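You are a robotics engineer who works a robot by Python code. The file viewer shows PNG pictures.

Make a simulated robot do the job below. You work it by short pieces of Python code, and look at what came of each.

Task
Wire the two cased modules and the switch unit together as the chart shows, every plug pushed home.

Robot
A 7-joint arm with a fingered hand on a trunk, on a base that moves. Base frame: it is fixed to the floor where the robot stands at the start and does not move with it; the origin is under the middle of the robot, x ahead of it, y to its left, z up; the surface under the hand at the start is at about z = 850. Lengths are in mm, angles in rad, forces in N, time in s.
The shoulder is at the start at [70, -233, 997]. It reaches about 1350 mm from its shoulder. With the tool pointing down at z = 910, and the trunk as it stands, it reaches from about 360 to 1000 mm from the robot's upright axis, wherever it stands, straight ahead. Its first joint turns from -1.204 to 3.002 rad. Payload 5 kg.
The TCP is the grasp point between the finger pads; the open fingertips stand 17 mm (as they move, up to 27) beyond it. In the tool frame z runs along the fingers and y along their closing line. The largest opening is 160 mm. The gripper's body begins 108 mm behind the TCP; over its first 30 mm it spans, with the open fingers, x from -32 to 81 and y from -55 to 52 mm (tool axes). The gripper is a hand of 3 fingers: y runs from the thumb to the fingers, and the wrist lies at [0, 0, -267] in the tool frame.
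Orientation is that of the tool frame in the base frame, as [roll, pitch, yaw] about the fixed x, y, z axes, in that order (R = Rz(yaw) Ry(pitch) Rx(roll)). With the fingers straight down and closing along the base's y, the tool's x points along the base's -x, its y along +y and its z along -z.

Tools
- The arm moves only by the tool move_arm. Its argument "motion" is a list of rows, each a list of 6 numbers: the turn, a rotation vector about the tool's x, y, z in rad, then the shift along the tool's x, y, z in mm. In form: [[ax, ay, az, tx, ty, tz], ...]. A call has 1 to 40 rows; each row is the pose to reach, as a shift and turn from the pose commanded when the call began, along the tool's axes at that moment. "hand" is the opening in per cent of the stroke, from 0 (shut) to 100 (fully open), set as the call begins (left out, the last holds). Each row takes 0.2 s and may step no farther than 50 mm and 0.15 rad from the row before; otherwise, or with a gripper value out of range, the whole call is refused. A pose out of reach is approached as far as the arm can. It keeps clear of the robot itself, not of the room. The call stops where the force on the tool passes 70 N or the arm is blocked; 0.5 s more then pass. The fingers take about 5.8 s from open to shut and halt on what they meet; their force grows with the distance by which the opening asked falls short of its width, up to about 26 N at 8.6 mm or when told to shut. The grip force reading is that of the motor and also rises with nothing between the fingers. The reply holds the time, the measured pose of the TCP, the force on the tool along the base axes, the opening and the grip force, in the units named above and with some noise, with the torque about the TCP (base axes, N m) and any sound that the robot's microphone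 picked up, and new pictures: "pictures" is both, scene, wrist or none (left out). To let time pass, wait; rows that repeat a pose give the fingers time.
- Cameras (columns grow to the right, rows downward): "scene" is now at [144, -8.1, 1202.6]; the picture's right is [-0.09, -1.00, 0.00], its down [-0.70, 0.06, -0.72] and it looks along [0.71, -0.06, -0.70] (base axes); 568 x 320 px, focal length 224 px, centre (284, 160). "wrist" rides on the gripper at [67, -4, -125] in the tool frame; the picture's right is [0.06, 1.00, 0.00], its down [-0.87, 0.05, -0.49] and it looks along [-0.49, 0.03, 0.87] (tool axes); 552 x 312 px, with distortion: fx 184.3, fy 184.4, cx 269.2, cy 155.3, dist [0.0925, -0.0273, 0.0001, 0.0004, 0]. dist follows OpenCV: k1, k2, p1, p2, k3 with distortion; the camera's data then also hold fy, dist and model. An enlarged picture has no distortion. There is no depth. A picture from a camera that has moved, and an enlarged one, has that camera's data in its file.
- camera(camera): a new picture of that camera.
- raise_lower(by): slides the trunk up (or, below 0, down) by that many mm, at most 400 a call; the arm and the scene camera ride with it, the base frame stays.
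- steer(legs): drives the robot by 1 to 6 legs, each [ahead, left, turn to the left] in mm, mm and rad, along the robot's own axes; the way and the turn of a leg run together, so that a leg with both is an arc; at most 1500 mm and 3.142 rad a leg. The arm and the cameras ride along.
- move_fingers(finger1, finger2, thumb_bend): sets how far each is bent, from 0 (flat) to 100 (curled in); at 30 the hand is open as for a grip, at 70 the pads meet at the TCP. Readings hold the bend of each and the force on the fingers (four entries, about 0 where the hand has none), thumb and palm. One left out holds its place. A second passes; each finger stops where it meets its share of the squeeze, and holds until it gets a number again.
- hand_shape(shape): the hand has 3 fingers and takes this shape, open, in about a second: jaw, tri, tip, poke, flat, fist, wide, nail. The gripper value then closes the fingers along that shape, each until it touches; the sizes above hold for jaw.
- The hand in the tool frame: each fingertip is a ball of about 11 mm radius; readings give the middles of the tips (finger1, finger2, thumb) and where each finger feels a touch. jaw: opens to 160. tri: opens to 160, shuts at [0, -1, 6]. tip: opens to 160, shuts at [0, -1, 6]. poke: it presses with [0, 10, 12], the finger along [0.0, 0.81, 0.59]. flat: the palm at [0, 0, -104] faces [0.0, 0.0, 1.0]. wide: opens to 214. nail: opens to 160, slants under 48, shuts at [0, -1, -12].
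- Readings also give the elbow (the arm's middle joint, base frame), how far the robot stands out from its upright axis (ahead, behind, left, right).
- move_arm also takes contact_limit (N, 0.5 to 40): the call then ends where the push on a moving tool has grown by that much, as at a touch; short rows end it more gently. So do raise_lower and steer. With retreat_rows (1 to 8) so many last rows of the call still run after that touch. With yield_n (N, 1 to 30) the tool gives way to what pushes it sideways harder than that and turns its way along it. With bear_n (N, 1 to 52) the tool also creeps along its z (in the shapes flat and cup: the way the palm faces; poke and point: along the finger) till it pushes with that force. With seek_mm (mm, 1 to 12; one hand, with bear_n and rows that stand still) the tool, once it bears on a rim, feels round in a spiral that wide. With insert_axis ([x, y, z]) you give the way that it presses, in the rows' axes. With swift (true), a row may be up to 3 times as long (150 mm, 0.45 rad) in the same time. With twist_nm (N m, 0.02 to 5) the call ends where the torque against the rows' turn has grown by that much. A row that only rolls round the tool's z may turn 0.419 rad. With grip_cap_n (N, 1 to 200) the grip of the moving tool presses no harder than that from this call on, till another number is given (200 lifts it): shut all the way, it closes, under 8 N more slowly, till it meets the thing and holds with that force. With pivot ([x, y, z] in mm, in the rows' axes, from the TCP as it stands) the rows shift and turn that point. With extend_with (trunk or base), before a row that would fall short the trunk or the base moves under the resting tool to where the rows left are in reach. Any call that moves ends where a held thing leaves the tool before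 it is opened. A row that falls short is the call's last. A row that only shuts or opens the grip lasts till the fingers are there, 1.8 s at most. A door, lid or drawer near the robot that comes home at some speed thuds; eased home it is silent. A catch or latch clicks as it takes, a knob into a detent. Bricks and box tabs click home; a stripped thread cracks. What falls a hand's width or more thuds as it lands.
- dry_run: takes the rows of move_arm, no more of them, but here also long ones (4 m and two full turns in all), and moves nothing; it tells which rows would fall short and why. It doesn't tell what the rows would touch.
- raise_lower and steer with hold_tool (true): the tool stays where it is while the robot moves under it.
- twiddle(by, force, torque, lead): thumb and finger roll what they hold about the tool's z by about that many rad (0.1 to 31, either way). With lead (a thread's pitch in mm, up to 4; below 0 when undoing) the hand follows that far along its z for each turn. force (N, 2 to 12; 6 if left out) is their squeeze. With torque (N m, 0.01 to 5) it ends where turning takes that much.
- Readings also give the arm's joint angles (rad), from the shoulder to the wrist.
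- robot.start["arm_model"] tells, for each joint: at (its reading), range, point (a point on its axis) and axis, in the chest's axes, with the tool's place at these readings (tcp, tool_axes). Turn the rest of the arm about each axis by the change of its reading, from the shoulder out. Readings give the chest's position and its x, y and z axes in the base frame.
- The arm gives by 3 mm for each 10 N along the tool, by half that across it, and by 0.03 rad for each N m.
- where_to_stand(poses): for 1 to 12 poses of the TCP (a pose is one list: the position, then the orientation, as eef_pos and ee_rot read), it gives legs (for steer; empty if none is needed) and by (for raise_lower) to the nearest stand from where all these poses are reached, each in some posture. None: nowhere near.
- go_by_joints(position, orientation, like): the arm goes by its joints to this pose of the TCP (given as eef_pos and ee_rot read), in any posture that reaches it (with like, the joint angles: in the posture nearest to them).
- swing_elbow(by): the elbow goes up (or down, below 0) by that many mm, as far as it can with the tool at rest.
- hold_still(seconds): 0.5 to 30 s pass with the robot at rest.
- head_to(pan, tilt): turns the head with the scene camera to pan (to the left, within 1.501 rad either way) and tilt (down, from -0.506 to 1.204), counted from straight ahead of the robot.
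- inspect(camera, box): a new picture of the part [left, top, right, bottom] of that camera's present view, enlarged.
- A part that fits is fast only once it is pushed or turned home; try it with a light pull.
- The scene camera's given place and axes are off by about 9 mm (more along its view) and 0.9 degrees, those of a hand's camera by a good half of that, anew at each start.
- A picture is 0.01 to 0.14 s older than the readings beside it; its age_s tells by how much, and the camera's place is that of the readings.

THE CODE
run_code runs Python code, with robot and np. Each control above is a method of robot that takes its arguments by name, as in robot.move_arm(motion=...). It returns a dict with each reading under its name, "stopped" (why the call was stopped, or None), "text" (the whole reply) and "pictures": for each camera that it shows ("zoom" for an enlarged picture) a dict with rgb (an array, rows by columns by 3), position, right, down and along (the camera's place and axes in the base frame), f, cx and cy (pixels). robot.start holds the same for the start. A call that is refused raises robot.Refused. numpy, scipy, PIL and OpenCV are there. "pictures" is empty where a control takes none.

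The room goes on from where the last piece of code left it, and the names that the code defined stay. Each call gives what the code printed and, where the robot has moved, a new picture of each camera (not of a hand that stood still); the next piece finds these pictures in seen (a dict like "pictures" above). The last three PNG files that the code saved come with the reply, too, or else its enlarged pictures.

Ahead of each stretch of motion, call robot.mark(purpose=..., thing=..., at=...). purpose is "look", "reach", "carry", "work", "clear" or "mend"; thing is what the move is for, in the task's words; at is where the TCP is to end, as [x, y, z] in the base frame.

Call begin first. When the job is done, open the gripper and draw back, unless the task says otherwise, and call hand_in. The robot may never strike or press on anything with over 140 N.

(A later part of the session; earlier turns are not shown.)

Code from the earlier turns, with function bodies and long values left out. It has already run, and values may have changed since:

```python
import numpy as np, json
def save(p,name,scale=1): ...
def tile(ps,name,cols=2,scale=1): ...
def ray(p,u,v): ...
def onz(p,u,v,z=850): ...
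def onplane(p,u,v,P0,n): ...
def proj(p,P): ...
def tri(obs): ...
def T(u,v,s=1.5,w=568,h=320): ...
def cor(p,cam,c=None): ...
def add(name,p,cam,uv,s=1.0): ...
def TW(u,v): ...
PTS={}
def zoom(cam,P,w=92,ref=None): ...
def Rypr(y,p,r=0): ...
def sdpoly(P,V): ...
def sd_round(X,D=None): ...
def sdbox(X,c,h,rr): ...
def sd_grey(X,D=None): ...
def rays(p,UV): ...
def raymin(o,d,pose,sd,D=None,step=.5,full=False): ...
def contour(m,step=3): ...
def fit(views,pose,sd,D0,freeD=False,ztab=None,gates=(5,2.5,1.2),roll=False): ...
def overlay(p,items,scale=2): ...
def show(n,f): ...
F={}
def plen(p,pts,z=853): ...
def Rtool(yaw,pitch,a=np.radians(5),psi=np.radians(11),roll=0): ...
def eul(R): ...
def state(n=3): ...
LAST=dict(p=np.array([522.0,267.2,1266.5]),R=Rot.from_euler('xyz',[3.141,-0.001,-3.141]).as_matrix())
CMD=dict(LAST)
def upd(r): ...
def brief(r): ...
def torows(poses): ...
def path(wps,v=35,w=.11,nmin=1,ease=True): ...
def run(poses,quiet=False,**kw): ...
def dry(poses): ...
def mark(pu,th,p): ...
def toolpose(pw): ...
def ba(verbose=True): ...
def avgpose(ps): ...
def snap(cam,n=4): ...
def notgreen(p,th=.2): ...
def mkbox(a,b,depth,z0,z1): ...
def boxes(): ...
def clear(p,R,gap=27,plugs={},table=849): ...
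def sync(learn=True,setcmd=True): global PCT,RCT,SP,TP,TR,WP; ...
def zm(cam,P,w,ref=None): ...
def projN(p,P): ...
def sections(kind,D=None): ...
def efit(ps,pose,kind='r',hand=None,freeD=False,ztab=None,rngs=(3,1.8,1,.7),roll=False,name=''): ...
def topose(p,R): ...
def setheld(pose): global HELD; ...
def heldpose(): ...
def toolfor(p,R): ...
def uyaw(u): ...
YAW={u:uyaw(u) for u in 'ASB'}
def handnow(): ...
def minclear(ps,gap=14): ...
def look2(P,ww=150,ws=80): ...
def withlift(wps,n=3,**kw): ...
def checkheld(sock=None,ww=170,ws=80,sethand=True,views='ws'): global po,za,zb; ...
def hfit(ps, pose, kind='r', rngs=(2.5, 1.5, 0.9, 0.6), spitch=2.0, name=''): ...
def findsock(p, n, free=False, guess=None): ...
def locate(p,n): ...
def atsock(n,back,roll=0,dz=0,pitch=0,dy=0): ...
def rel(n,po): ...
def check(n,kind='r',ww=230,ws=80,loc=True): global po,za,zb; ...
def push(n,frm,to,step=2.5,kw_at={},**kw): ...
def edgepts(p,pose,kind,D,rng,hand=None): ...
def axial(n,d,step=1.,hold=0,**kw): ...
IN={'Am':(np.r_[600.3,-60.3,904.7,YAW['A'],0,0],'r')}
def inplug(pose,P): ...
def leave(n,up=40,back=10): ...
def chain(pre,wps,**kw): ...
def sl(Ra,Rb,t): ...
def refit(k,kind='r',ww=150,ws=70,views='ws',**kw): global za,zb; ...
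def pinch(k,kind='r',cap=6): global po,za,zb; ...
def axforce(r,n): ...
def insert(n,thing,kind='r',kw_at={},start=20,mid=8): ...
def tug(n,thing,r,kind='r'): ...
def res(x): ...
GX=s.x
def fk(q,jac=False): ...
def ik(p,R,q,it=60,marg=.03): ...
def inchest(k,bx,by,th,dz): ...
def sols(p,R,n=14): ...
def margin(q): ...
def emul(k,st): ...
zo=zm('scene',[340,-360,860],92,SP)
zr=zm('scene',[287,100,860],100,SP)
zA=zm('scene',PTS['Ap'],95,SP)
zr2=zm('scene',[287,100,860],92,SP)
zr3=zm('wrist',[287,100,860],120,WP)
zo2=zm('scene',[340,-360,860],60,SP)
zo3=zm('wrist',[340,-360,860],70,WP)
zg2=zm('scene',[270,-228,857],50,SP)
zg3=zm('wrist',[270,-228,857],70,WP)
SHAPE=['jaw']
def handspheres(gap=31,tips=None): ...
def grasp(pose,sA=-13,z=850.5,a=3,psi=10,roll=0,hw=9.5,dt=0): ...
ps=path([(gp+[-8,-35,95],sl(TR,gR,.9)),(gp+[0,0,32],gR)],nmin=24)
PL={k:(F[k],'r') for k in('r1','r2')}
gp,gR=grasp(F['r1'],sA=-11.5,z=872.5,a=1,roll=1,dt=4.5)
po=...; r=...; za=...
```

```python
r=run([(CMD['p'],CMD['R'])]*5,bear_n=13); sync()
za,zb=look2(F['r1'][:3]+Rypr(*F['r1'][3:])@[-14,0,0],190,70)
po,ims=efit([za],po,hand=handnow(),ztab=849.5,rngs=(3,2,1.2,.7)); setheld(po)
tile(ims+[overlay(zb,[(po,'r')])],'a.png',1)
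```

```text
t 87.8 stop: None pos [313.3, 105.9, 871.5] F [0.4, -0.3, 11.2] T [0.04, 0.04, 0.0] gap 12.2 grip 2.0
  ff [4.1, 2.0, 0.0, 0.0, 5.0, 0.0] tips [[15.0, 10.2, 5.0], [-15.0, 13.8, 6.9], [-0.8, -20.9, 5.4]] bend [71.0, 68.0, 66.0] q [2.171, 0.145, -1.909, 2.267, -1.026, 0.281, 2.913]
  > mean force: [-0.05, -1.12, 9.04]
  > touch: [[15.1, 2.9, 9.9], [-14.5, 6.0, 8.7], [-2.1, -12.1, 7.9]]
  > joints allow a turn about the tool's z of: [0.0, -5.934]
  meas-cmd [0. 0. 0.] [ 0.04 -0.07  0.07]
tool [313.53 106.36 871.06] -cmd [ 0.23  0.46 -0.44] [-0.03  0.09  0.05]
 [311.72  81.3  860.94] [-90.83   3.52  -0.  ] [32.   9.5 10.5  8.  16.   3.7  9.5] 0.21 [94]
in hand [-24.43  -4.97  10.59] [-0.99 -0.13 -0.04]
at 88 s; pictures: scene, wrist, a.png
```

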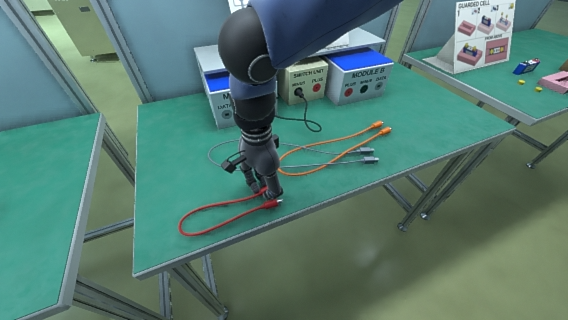

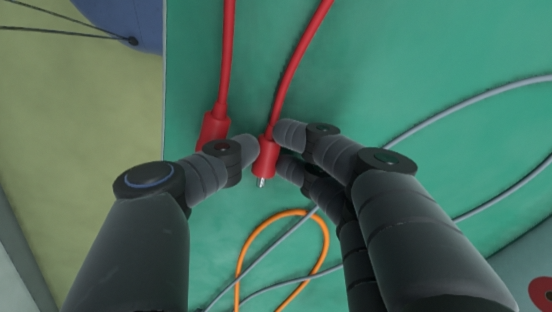

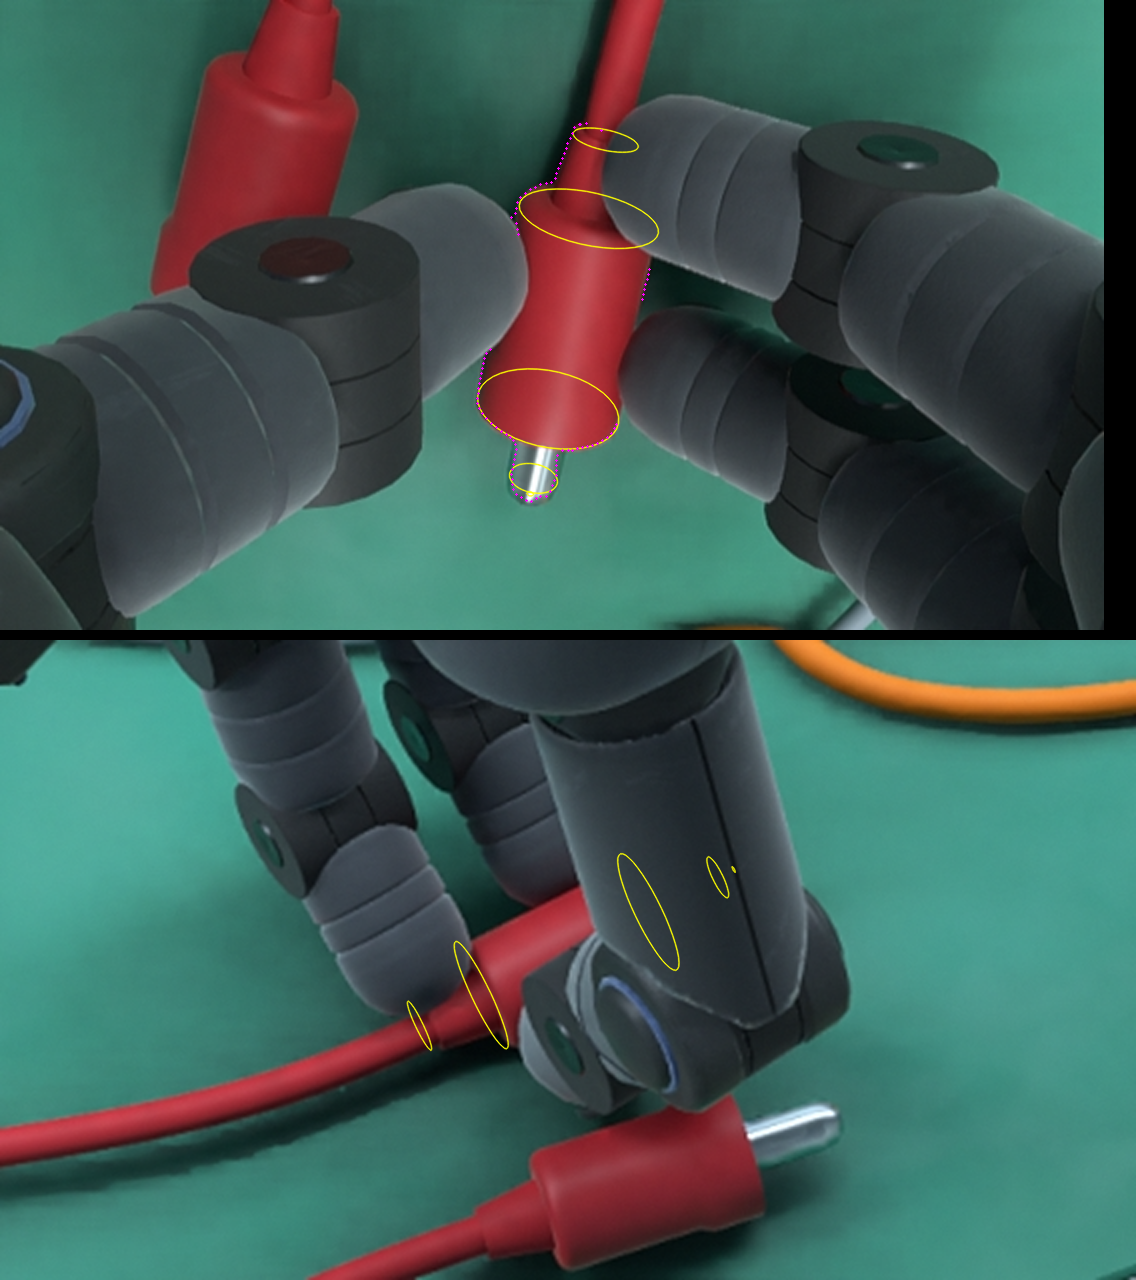

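```python
r=robot.move_fingers(finger1=67); upd(r); brief(r)
r=run([(CMD['p'],CMD['R'])]*3,bear_n=9)
r=run([(CMD['p'],CMD['R'])]*3,bear_n=4,hand=0,grip_cap_n=5); sync()
za,zb=look2(F['r1'][:3]+Rypr(*F['r1'][3:])@[-14,0,0],190,70)
po,ims=efit([za],po,hand=handnow(),ztab=849.5,rngs=(3,2,1.2,.7)); setheld(po)
tile(ims+[overlay(zb,[(po,'r')])],'a.png',1)
```

```text
t 88.7 stop: None pos [314.6, 104.1, 870.9] F [-0.4, -1.6, 8.1] T [0.0, 0.04, 0.01] gap 20.3 grip 4.3
  ff [2.1, 2.3, 0.0, 0.0, 4.3, 0.0] tips [[15.5, 11.2, 4.1], [-15.0, 13.8, 6.9], [-0.8, -20.9, 5.4]] bend [70.0, 68.0, 66.0] q [2.171, 0.143, -1.909, 2.267, -1.026, 0.279, 2.913]
  > mean force: [-0.54, -1.11, 10.51]
  > touch: [[15.3, 2.7, 9.1], [-13.5, 6.0, 9.3], [-1.8, -12.3, 8.2]]
  meas-cmd [ 1.07 -2.26 -0.16] [-0.01  0.01  0.01]
t 89.5 stop: None pos [314.6, 104.2, 870.7] F [-0.3, -1.5, 8.7] T [0.0, 0.03, 0.04] gap 21.0 grip 4.2
  ff [1.9, 2.5, 0.1, 0.0, 4.2, 0.0] tips [[15.5, 11.2, 4.1], [-15.0, 13.8, 6.9], [-0.8, -20.9, 5.4]] bend [70.0, 68.0, 66.0] q [2.171, 0.143, -1.909, 2.267, -1.026, 0.279, 2.913]
  > mean force: [-0.38, -1.36, 8.14]
  > touch: [[14.5, 4.4, 8.3], [-14.0, 6.7, 9.0], [-2.6, -12.3, 8.8]]
  > joints allow a turn about the tool's z of: [0.0, -5.934]
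  meas-cmd [0. 0. 0.] [-0.01  0.01  0.01]
t 90.3 stop: None pos [312.1, 104.7, 869.7] F [0.4, -1.5, 4.5] T [-0.02, -0.01, -0.01] gap 14.1 grip 4.9
  ff [0.8, 3.9, 0.1, 0.1, 5.3, 0.1] tips [[14.3, 13.9, 5.2], [-14.3, 15.6, 6.3], [-0.7, -20.4, 4.6]] bend [69.0, 68.0, 66.0] q [2.171, 0.143, -1.909, 2.269, -1.028, 0.279, 2.915]
  > mean force: [-0.77, -1.19, 5.59]
  > touch: [[15.7, 4.6, 9.3], [-13.2, 7.0, 8.1], [-1.2, -11.2, 7.7]]
  > joints allow a turn about the tool's z of: [0.0, -5.934]
  meas-cmd [0. 0. 0.] [-0.01  0.01  0.01]
tool [312.52 104.9  868.91] -cmd [ 0.42  0.2  -0.79] [-0.01 -0.1   0.02]
 [311.27  80.03 859.09] [-91.9   -0.51  -0.  ] [32.   9.5 10.5  8.  16.   3.7  9.5] 0.2 [118]
in hand [-24.32  -4.41  10.3 ] [-0.99 -0.15  0.03]
at 90 s; pictures: scene, wrist, a.png
```

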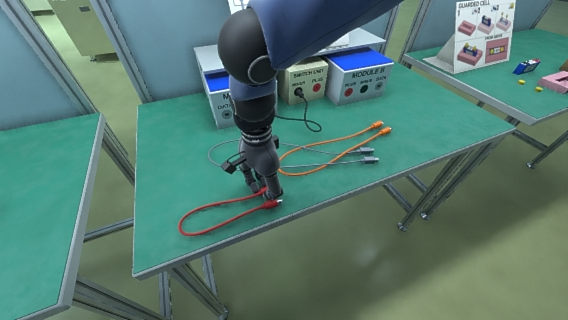

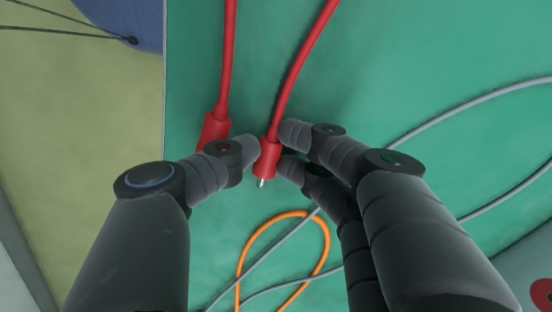

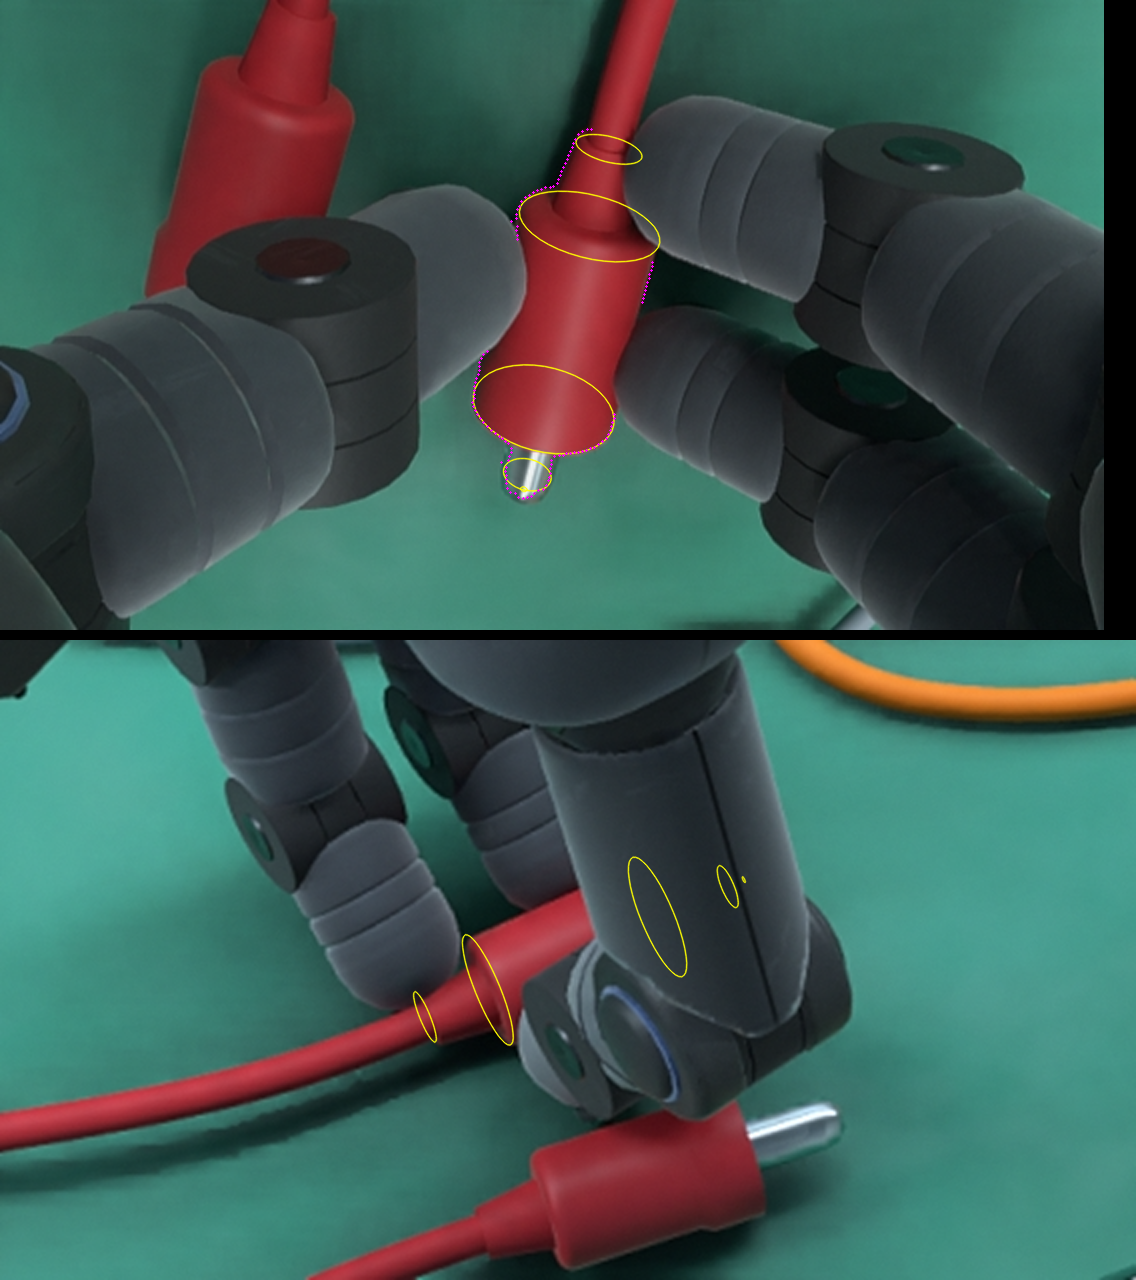

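```python
PTS['Bbl']=np.array([532.5,-336.8,849]);PTS['Bbr']=np.array([496.5,-552,849])
for ro in(-12,-16,-20,-24): print(ro,clear(*atsock('Sp',0,roll=ro),14,IN),clear(*atsock('Sp',0,roll=ro),26,IN))
mark('carry','first plug of the red lead to switch unit PLUS',atsock('Sp',24,roll=-18)[0])
r=run([(CMD['p']+[0,0,h],CMD['R']) for h in(4,10,18,26)]); sync()
hp=heldpose(); za,zb=look2(hp[:3],230,70); po,ims=hfit([za],hp); tile(ims+[overlay(zb,[(po,'r')])],'a.png',1)
```

```text
-12 {'S': (3.7, 1), 'B': (-0.1, 2), 'shelf': (27.9, 3), 'chart': (37.2, 3), 'Sm': [26.0, 18.8, 78.2], 'table': [41.0, 40.9, 49.0]} {'S': (4.7, 1), 'B': (-3.0, 2), 'shelf': (27.9, 3), 'chart': (37.2, 3), 'Sm': [21.8, 13.8, 83.9], 'table': [39.8, 39.8, 50.1]}
-16 {'S': (3.7, 1), 'B': (4.8, 2), 'shelf': (27.5, 3), 'chart': (37.7, 3), 'Sm': [23.1, 15.5, 77.7], 'table': [40.1, 39.8, 50.5]} {'S': (4.7, 1), 'B': (2.0, 2), 'shelf': (27.5, 3), 'chart': (37.7, 3), 'Sm': [19.4, 10.7, 83.4], 'table': [38.6, 38.3, 52.0]}
-20 {'S': (3.7, 1), 'B': (9.9, 2), 'shelf': (26.9, 3), 'chart': (38.1, 3), 'Sm': [20.1, 11.8, 77.1], 'table': [39.4, 38.7, 52.0]} {'S': (4.3, 1), 'B': (7.1, 2), 'shelf': (26.9, 3), 'chart': (38.1, 3), 'Sm': [16.8, 7.4, 82.7], 'table': [37.4, 36.8, 53.9]}
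-24 {'S': (3.7, 1), 'B': (15.2, 2), 'shelf': (26.0, 3), 'chart': (38.5, 3), 'Sm': [17.1, 7.9, 76.5], 'table': [38.7, 37.7, 53.6]} {'S': (3.8, 1), 'B': (12.5, 2), 'shelf': (26.0, 3), 'chart': (38.5, 3), 'Sm': [13.7, 3.8, 82.0], 'table': [36.4, 35.4, 55.9]}
t 91.5 stop: stopped in row 4: the held thing left the tool; the commanded pose is now the measured one pos [312.5, 103.8, 893.7] F [0.6, -0.3, 0.1] T [0.0, -0.01, -0.01] gap 8.2 grip 0.1
  ff [0.0, 0.1, 0.0, 0.0, 0.0, 0.0] tips [[15.8, 12.7, 6.1], [-14.9, 10.7, 5.7], [0.5, -16.9, 4.2]] bend [69.0, 70.0, 67.0] q [2.199, 0.162, -1.88, 2.267, -1.04, 0.326, 2.908]
  > joints allow a turn about the tool's z of: [0.0, -5.934]
  > stopped in row 4: the held thing left the tool; the commanded pose is now the measured one
  meas-cmd [0. 0. 0.] [ 0.17  0.13 -0.  ]
tool [312.9  103.3  894.06] -cmd [ 0.4  -0.5   0.36] [ 0.09  0.17 -0.03]
 held [312.01  83.63 885.08] [-88.83   2.22  -0.18] moved [-5.21  0.22  0.82] [3.1 2.8 0. ] rms 0.6
at 92 s; pictures: scene, wrist, a.png
```

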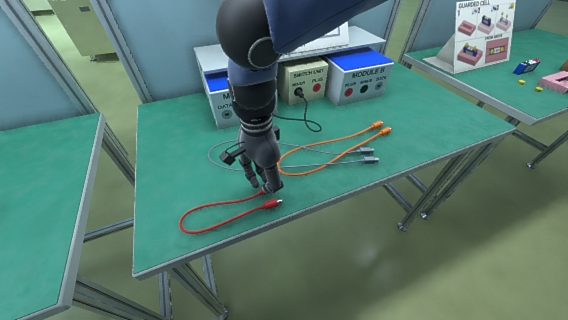

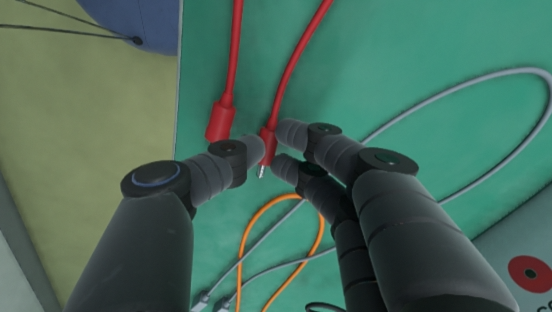

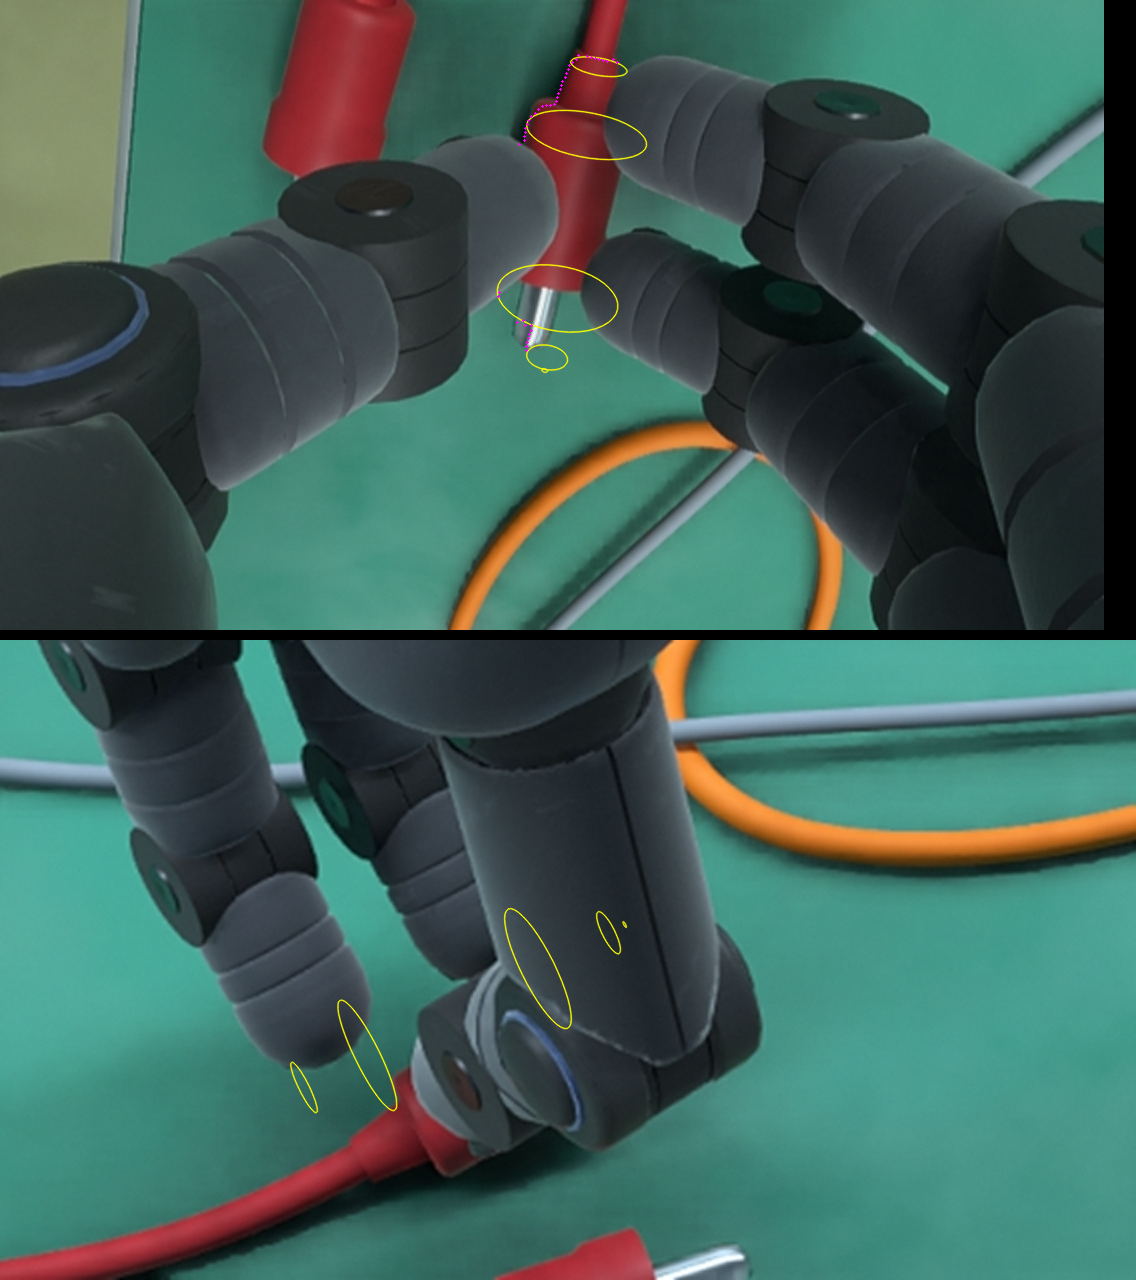

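```python
za=zm('wrist',[265,110,855],190,WP); zb=zm('scene',[265,100,855],80,SP)
F['r2'],ims=efit([za],F['r2'],hand=handnow(),ztab=849.5,name='r2')
r2s,_=efit([zb],F['r2'],hand=handnow(),ztab=849.5,name='r2 scene')
F['r1'],_=efit([za],np.r_[310,81,864,np.radians([-93,10,0])],hand=handnow(),ztab=849.5,name='r1')
tile([overlay(za,[(F['r2'],'r'),(F['r1'],'r')]),overlay(zb,[(F['r2'],'r')])],'a.png',1)
```

```text
r2 [265.76  90.54 858.99] [-101.12    0.1     0.  ] [32.   9.5 10.5  8.  16.   3.7  9.5] 0.2 [136]
r2 scene [265.25  90.58 859.  ] [-97.96  -2.81   0.  ] [32.   9.5 10.5  8.  16.   3.7  9.5] 0.17 [184]
r1 [311.61  80.44 858.43] [-91.35 -17.44  -0.  ] [32.   9.5 10.5  8.  16.   3.7  9.5] 0.25 [83]
at 92 s; pictures: a.png
```

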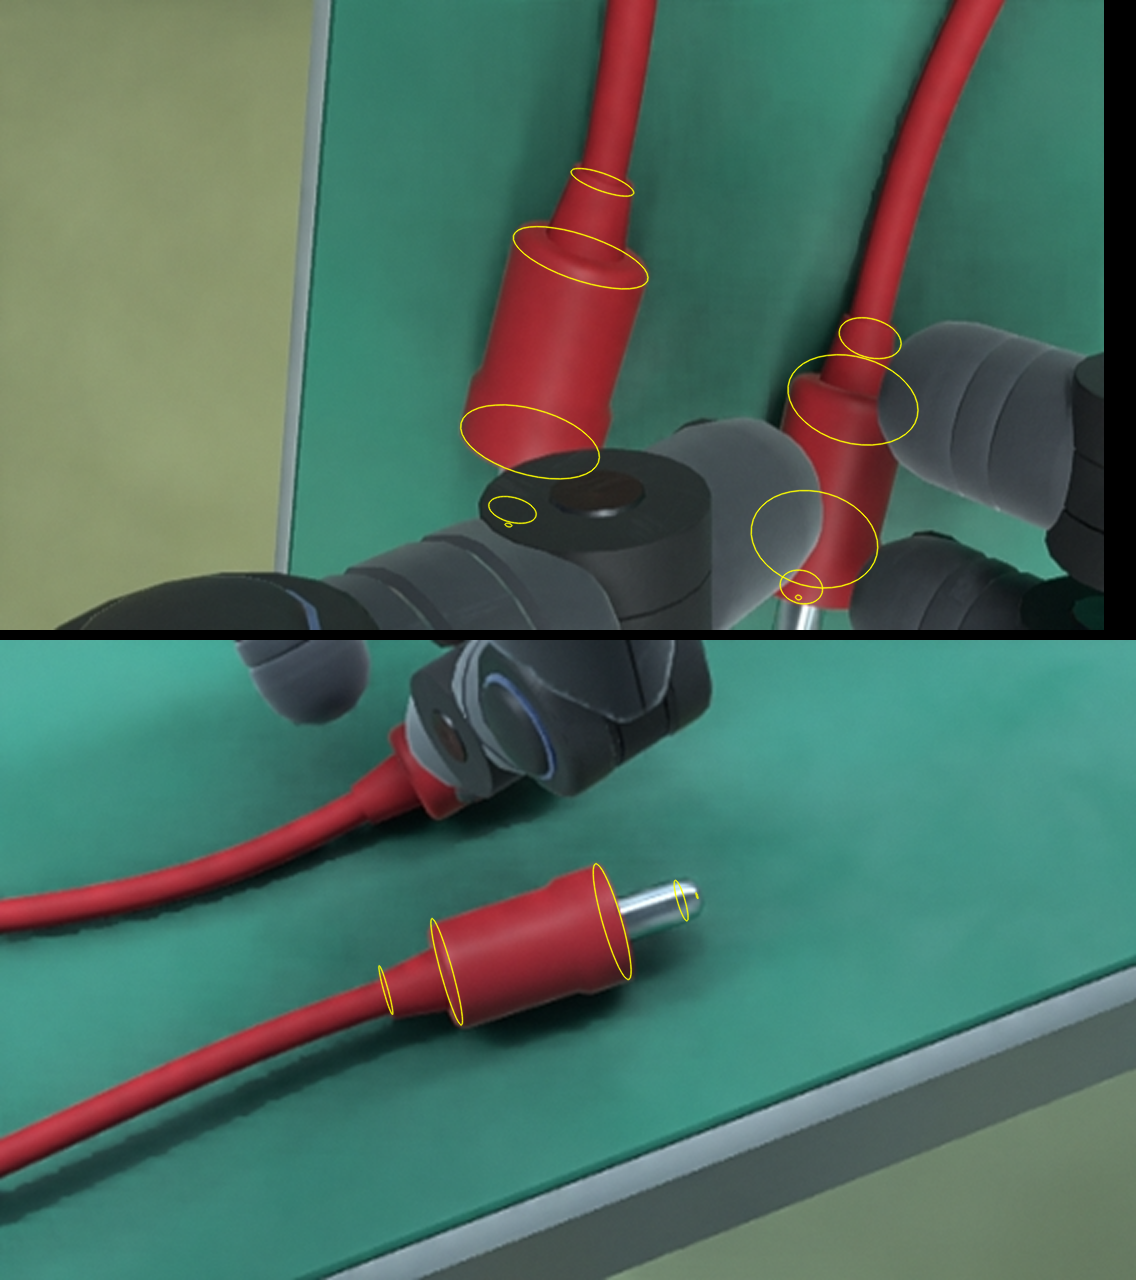

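```python
F['r1']=np.r_[310.5,80.5,864,np.radians([-93,10,0])]
E=[onz(za,u/2,v/2,849.5) for u,v in[(332,0),(293,570)]]; E2=[onz(za,u/2,v/2,846) for u,v in[(311,0),(274,570)]]; E3=[onz(zb,u/2,(v-640)/2,849.5) for u,v in[(297,1280),(1136,955)]]
for e in(E,E2,E3): print([inplug(F['r2'],x) for x in e],np.degrees(np.arctan2(*(e[1]-e[0])[[1,0]])))
ey=np.radians(-97.4); Re_=Rypr(ey,0); mid_=F['r2'][:3]+Rypr(F['r2'][3],0)@[-21,0,0]
dE=(mid_-E[0])@Re_[:,1]; print('to mat edge',dE,'rim',(mid_-E2[0])@Re_[:,1])
def r2at(d,yaw=ey): return np.r_[mid_-Re_[:,1]*d+Rypr(yaw,0)@[21,0,0],yaw,0,0]
PL={k:(F[k],'r') for k in('r1','r2')}
W=[]
for d,z,ro in[(-3,892,2),(-2,877,4),(3,873,5),(10,870.5,6),(dE-19,868.5,7),(dE-19,867,8)]:
    p,R=grasp(r2at(d),sA=-12.5,z=z,a=1,roll=ro,dt=-5); W.append((p,R)); print(d,clear(p,R,28,PL,849.5),'thumb vs edge',((p+R@[0,-26,5])-E[0])@Re_[:,1])
dry(path(W,v=9))
```

```text
[array([-48.75, -40.3 ,  -9.49]), array([ 44.36, -33.54,  -9.49])] -96.97655280553035
[array([-46.95, -44.09, -12.99]), array([ 48.3 , -37.68, -12.99])] -97.27531609206589
[array([-69.34, -42.61,  -9.49]), array([ 88.18, -32.43,  -9.49])] -97.42705976835714
to mat edge 38.40844796047465 rim 42.311868664097524
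-3 {'r1': [20.5, 12.2, 55.7], 'r2': [13.9, 15.6, 19.2], 'table': [22.5, 23.2, 22.3]} thumb vs edge 9.89298131524085
-2 {'r1': [13.7, 2.8, 52.6], 'r2': [6.0, 6.8, 11.4], 'table': [8.2, 9.1, 6.3]} thumb vs edge 8.948235583551334
3 {'r1': [15.0, 4.2, 57.0], 'r2': [-0.1, 0.7, 14.9], 'table': [4.6, 5.5, 1.8]} thumb vs edge 3.997324818990551
10 {'r1': [18.8, 8.2, 63.7], 'r2': [-6.1, -6.2, 21.3], 'table': [2.4, 3.5, -1.2]} thumb vs edge -2.9392963630230264
19.408447960474653 {'r1': [24.4, 14.7, 72.9], 'r2': [-6.9, -13.0, 30.3], 'table': [0.8, 1.9, -3.7]} thumb vs edge -12.27009522876608
19.408447960474653 {'r1': [24.2, 14.4, 72.8], 'r2': [-7.6, -14.0, 30.2], 'table': [-0.4, 0.9, -5.7]} thumb vs edge -12.178199509955707
12 rows; would fall short: row 6, 7, 8, 9, 10, 11, 12 (row 6: joint 5, 7 at its end (1 is at the shoulder); short by 6.0 mm and 0.035 rad; the last pose is in reach with the trunk moved by -250.0 mm; with extend_with the robot looks for a place from which the rows are in reach)
fingertips at the last pose, as now bent (base frame): [[256.0, 133.0, 862.0], [256.0, 103.0, 863.0], [229.0, 117.0, 861.0]]
at 92 s; pictures: scene, wrist
```

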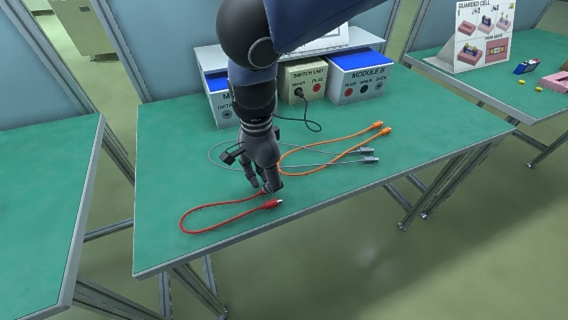

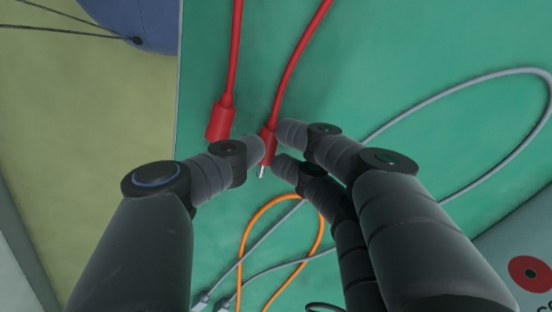

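```python
W=[]
for d,z,ro in[(-3,892,2),(-2,877,4),(3,873,4),(12,871,4),(dE-15.5,869.5,5),(dE-15.5,867,8)]:
    W.append(grasp(r2at(d),sA=-12.5,z=z,a=1,roll=ro,dt=-5))
def shifted(ps,dx,dy,dth=0):
    b=np.r_[LAST['r']['robot x, y, heading'][:2],0]; Rz=Rypr(dth,0)
    return [(b+Rz.T@(np.array(p)-b-[dx,dy,0]),Rz.T@R) for p,R in ps]
pS=atsock('Sp',0,roll=-20)
pBd=(np.array([480,-509,894.]),Rtool(YAW['B'],0,np.radians(3),np.radians(8)))
for sh in[(-40,20,0),(-50,40,0),(-30,60,0),(-50,60,0),(-40,40,-.08)]:
    print(sh); dry(shifted(W+[(W[-1][0]+[0,0,50],W[-1][1]),pS,pBd],*sh))
```

```text
(-40, 20, 0)
9 rows; would fall short: row 6, 7 (row 6: joint 5, 7 at its end (1 is at the shoulder); short by 3.0 mm and 0.052 rad; another posture of the arm reaches the last pose; with extend_with the robot looks for a place from which the rows are in reach)
fingertips at the last pose, as now bent (base frame): [[506.0, -516.0, 889.0], [535.0, -519.0, 890.0], [520.0, -544.0, 892.0]]
(-50, 40, 0)
9 rows; every row is in reach
fingertips at the last pose, as now bent (base frame): [[516.0, -536.0, 889.0], [545.0, -539.0, 890.0], [530.0, -564.0, 892.0]]
(-30, 60, 0)
9 rows; every row is in reach
fingertips at the last pose, as now bent (base frame): [[496.0, -556.0, 889.0], [525.0, -559.0, 890.0], [510.0, -585.0, 892.0]]
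(-50, 60, 0)
9 rows; every row is in reach
fingertips at the last pose, as now bent (base frame): [[516.0, -556.0, 889.0], [545.0, -559.0, 890.0], [530.0, -584.0, 892.0]]
(-40, 40, -0.08)
9 rows; every row is in reach
fingertips at the last pose, as now bent (base frame): [[572.0, -483.0, 889.0], [602.0, -483.0, 890.0], [588.0, -510.0, 892.0]]
at 92 s; pictures: scene, wrist
```

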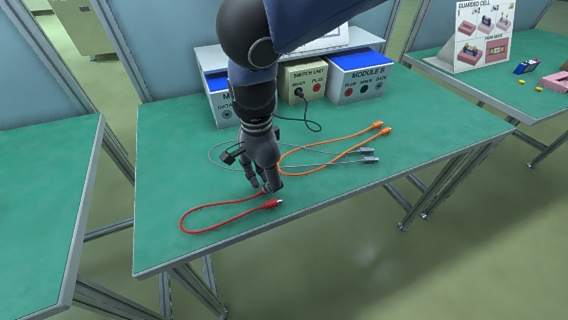

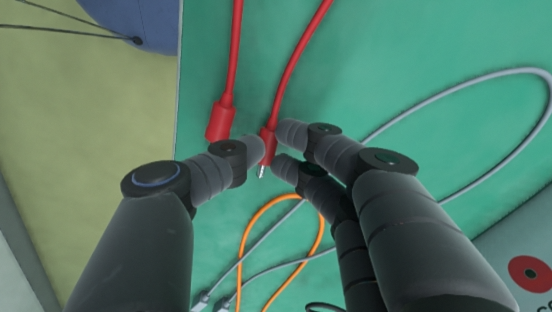

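```python
hd=LAST['r']['robot x, y, heading'][2]; al=Rypr(hd,0).T@[-40,50,0]
mark('mend','first plug of the red lead',W[-1][0])
r=robot.steer(legs=[[float(al[0]),float(al[1]),-.06]]); upd(r); print(r['stopped'],r['robot x, y, heading']); sync()
dry(W+[(W[-1][0]+[0,0,50],W[-1][1]),pS,pBd])
p1=grasp(r2at(-1),sA=-12.5,z=884,a=1,roll=3,dt=-5)
r=run(path([W[0],p1],v=10,nmin=5),hand=17.5,grip_cap_n=20); sync()
refit('r2',ww=200,views='w',rngs=(4,2.5,1.2,.7))
```

```text
None [-161.3, 371.5, -0.703]
tool [261.03 128.02 894.27] -cmd [-51.87  24.72   0.21] [-0.07 -0.06 -3.59]
9 rows; every row is in reach
fingertips at the last pose, as now bent (base frame): [[466.0, -502.0, 888.0], [496.0, -504.0, 890.0], [481.0, -518.0, 891.0]]
t 94.7 stop: None pos [265.1, 114.3, 885.7] F [0.5, 0.1, 0.2] T [0.01, 0.02, -0.01] gap 28.3 grip 0.1
  ff [0.0, 0.0, 0.1, 0.0, 0.1, 0.1] tips [[14.8, 24.2, 7.0], [-14.7, 24.9, 6.2], [0.0, -26.2, 4.8]] bend [63.0, 63.0, 63.0] q [2.183, 0.18, -1.897, 2.276, -1.044, 0.279, 2.897]
  > joints allow a turn about the tool's z of: [0.0, -5.934]
  meas-cmd [ 0.03 -0.55  1.7 ] [-0.    0.4   0.27]
tool [265.16 114.81 885.06] -cmd [ 0.1  -0.04  1.06] [0.01 0.23 0.24]
r2 [266.13  91.88 859.14] [-100.08   -1.8     0.  ] [32.   9.5 10.5  8.  16.   3.7  9.5] 0.2 [183]
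at 95 s; pictures: scene, wrist, a.png
```

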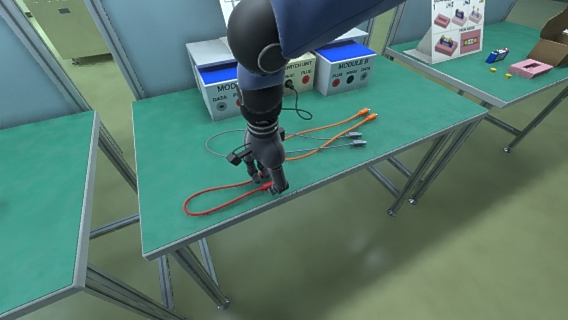

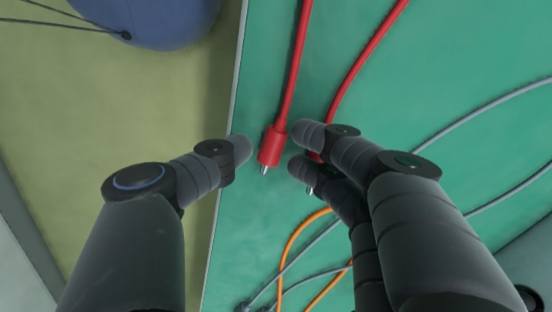

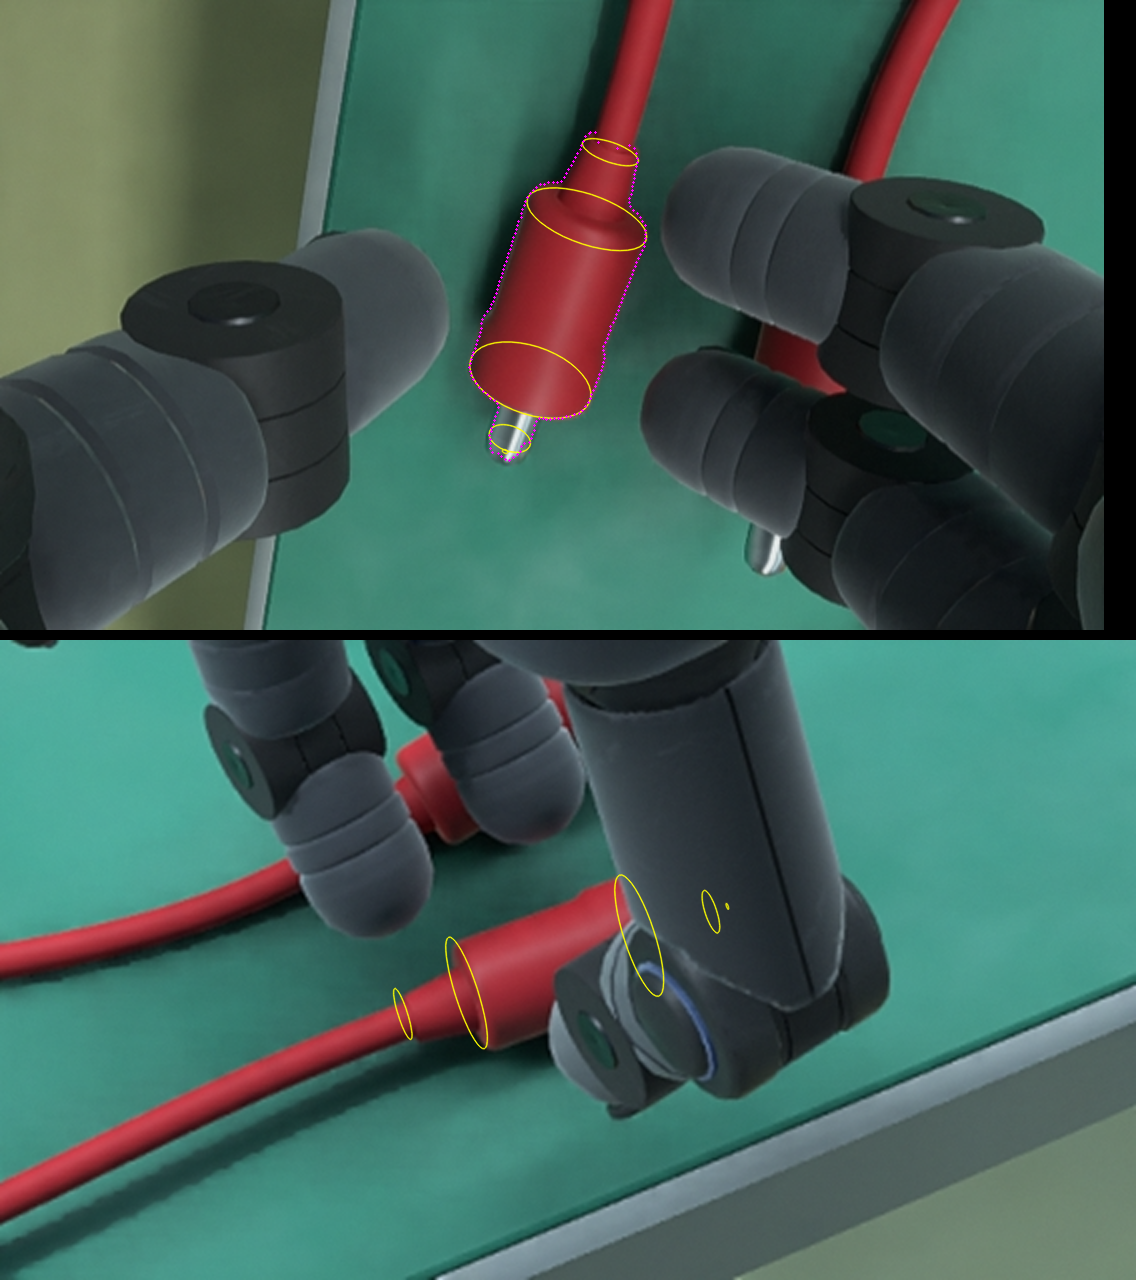

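```python
E=[onz(za,u/2,v/2,849.5) for u,v in[(358,0),(268,625)]]
F['r2'][4]=0; mid_=F['r2'][:3]+Rypr(F['r2'][3],0)@[-21,0,0]; dE=(mid_-E[0])@Re_[:,1]; print(dE,(mid_-E[1])@Re_[:,1])
W=[grasp(r2at(d),sA=-12.5,z=z,a=1,roll=ro,dt=-7) for d,z,ro in[(-3,877,4),(2,873,4),(12,871.5,4),(dE-15.5,870,5),(dE-15.5,867,8)]]
r=run(path(W,v=6)); sync()
F['r2']=r2at(dE-15.5); refit('r2',ww=200,views='w',rngs=(5,3,1.5,.7))
print(clear(TP,TR,28.3,{'r2':(F['r2'],'r')},849.5)); print([inplug(F['r2'],TP+TR@np.array(t)) for t in r['fingertips']], (F['r2'][:3]+Rypr(F['r2'][3],0)@[-21,0,0]-E[0])@Re_[:,1])
```

```text
38.52584459377812 37.72760008599011
t 96.8 stop: None pos [238.1, 119.6, 866.4] F [-0.2, -0.3, 0.1] T [-0.01, 0.01, 0.02] gap 29.7 grip 0.1
  ff [0.1, 0.0, 0.0, 0.1, 0.1, 0.0] tips [[15.2, 23.6, 5.4], [-14.7, 24.9, 6.2], [0.0, -26.2, 4.8]] bend [63.0, 63.0, 63.0] q [2.173, 0.19, -1.899, 2.393, -1.028, 0.117, 2.997]
  > joints allow a turn about the tool's z of: [0.0, -5.934]
  meas-cmd [-0.83 -0.05 -0.6 ] [ 0.19 -0.17 -0.06]
tool [239.22 119.58 865.61] -cmd [ 0.28 -0.07 -1.39] [ 0.12 -0.28 -0.09]
r2 [236.35  97.42 859.19] [-108.94   -0.85    0.  ] [32.   9.5 10.5  8.  16.   3.7  9.5] 0.21 [180]
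{'r2': [-0.7, 4.5, 7.5], 'table': [-1.6, -0.4, -7.2]}
[array([-44.7 ,  12.53,   3.77]), array([-17.33,  24.66,   4.33]), array([-12.43, -27.93,  -1.97])] 11.497435740673145
at 97 s; pictures: scene, wrist, a.png
```

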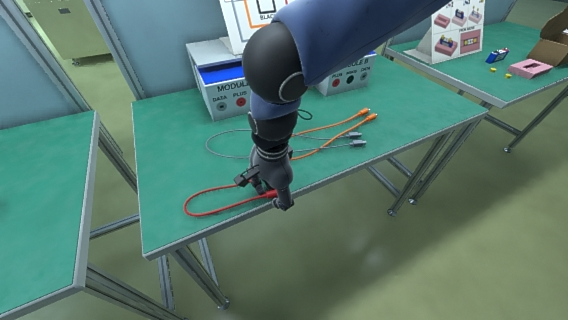

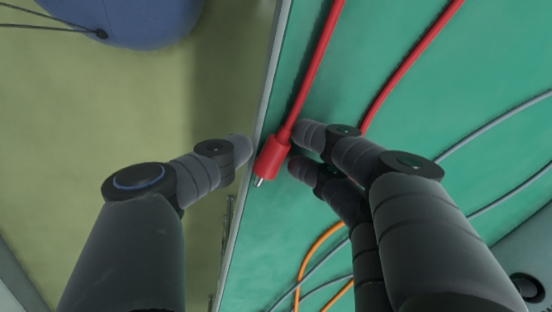

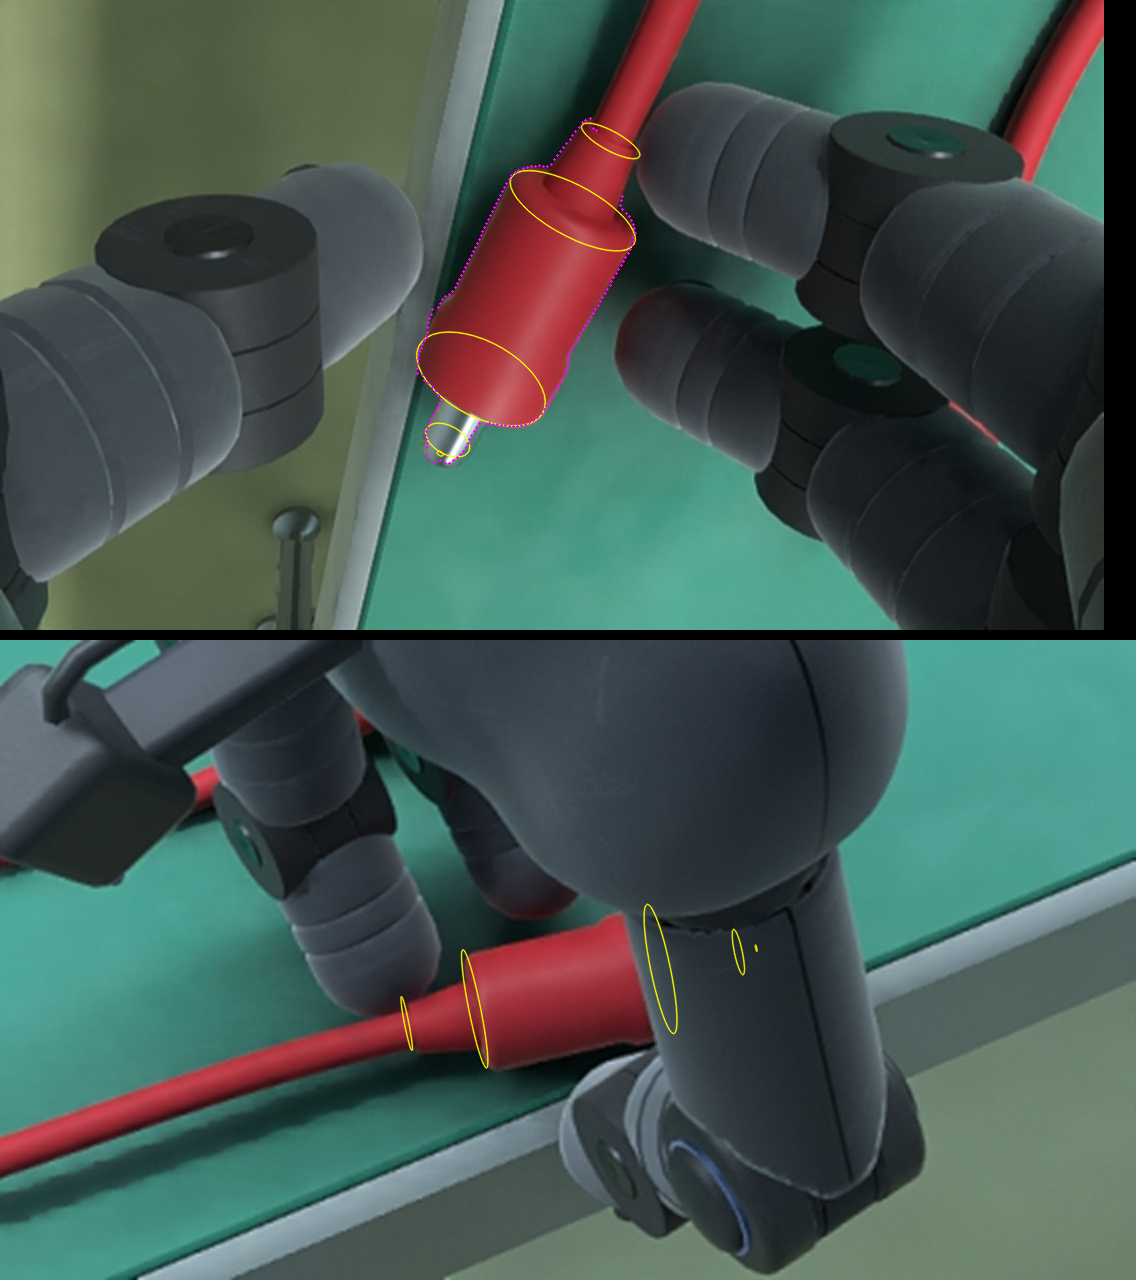

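```python
mark('reach','first plug of the red lead',CMD['p'])
r=run([(CMD['p'],CMD['R'])]*4,hand=0,grip_cap_n=7); sync()
g=F['r2'].copy(); c=TP+TR@[0,-1,7]; g[3]=ey-.05; g[:2]=(c+Rypr(g[3],0)@[24,0,0])[:2]; F['r2']=g
refit('r2',ww=200,views='w',rngs=(5,3,1.5,.7)); setheld(F['r2'])
print([inplug(F['r2'],TP+TR@np.array(t)) for t in r['fingertips']])
```

```text
t 98.5 stop: None pos [238.1, 119.7, 866.4] F [-0.1, 0.0, -0.2] T [-0.01, -0.05, -0.03] gap 14.9 grip 7.1
  ff [2.9, 2.7, 0.1, 0.1, 5.0, 0.0] tips [[15.1, 19.0, 5.6], [-14.8, 17.9, 5.9], [0.1, -16.7, 4.3]] bend [66.0, 66.0, 67.0] q [2.173, 0.19, -1.899, 2.393, -1.028, 0.117, 2.997]
  > mean force: [0.05, 0.07, 0.38]
  > touch: [[17.0, 11.2, 9.2], [-14.3, 9.4, 7.2], [-2.8, -8.3, 6.2]]
  > joints allow a turn about the tool's z of: [0.0, -5.934]
  meas-cmd [-1.12  0.12  0.79] [0.06 0.23 0.02]
tool [239.11 119.7  865.71] -cmd [-0.11  0.12  0.1 ] [ 0.01  0.04 -0.01]
r2 [238.32  95.54 860.38] [-101.09    2.38    0.  ] [32.   9.5 10.5  8.  16.   3.7  9.5] 0.23 [122]
in hand [-23.89  -2.59   5.96] [-0.97 -0.23 -0.04]
[array([-42.96,  11.72,   1.83]), array([-13.63,  17.61,   2.54]), array([-20.03, -19.36,  -1.24])]
at 99 s; pictures: scene, wrist, a.png
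```

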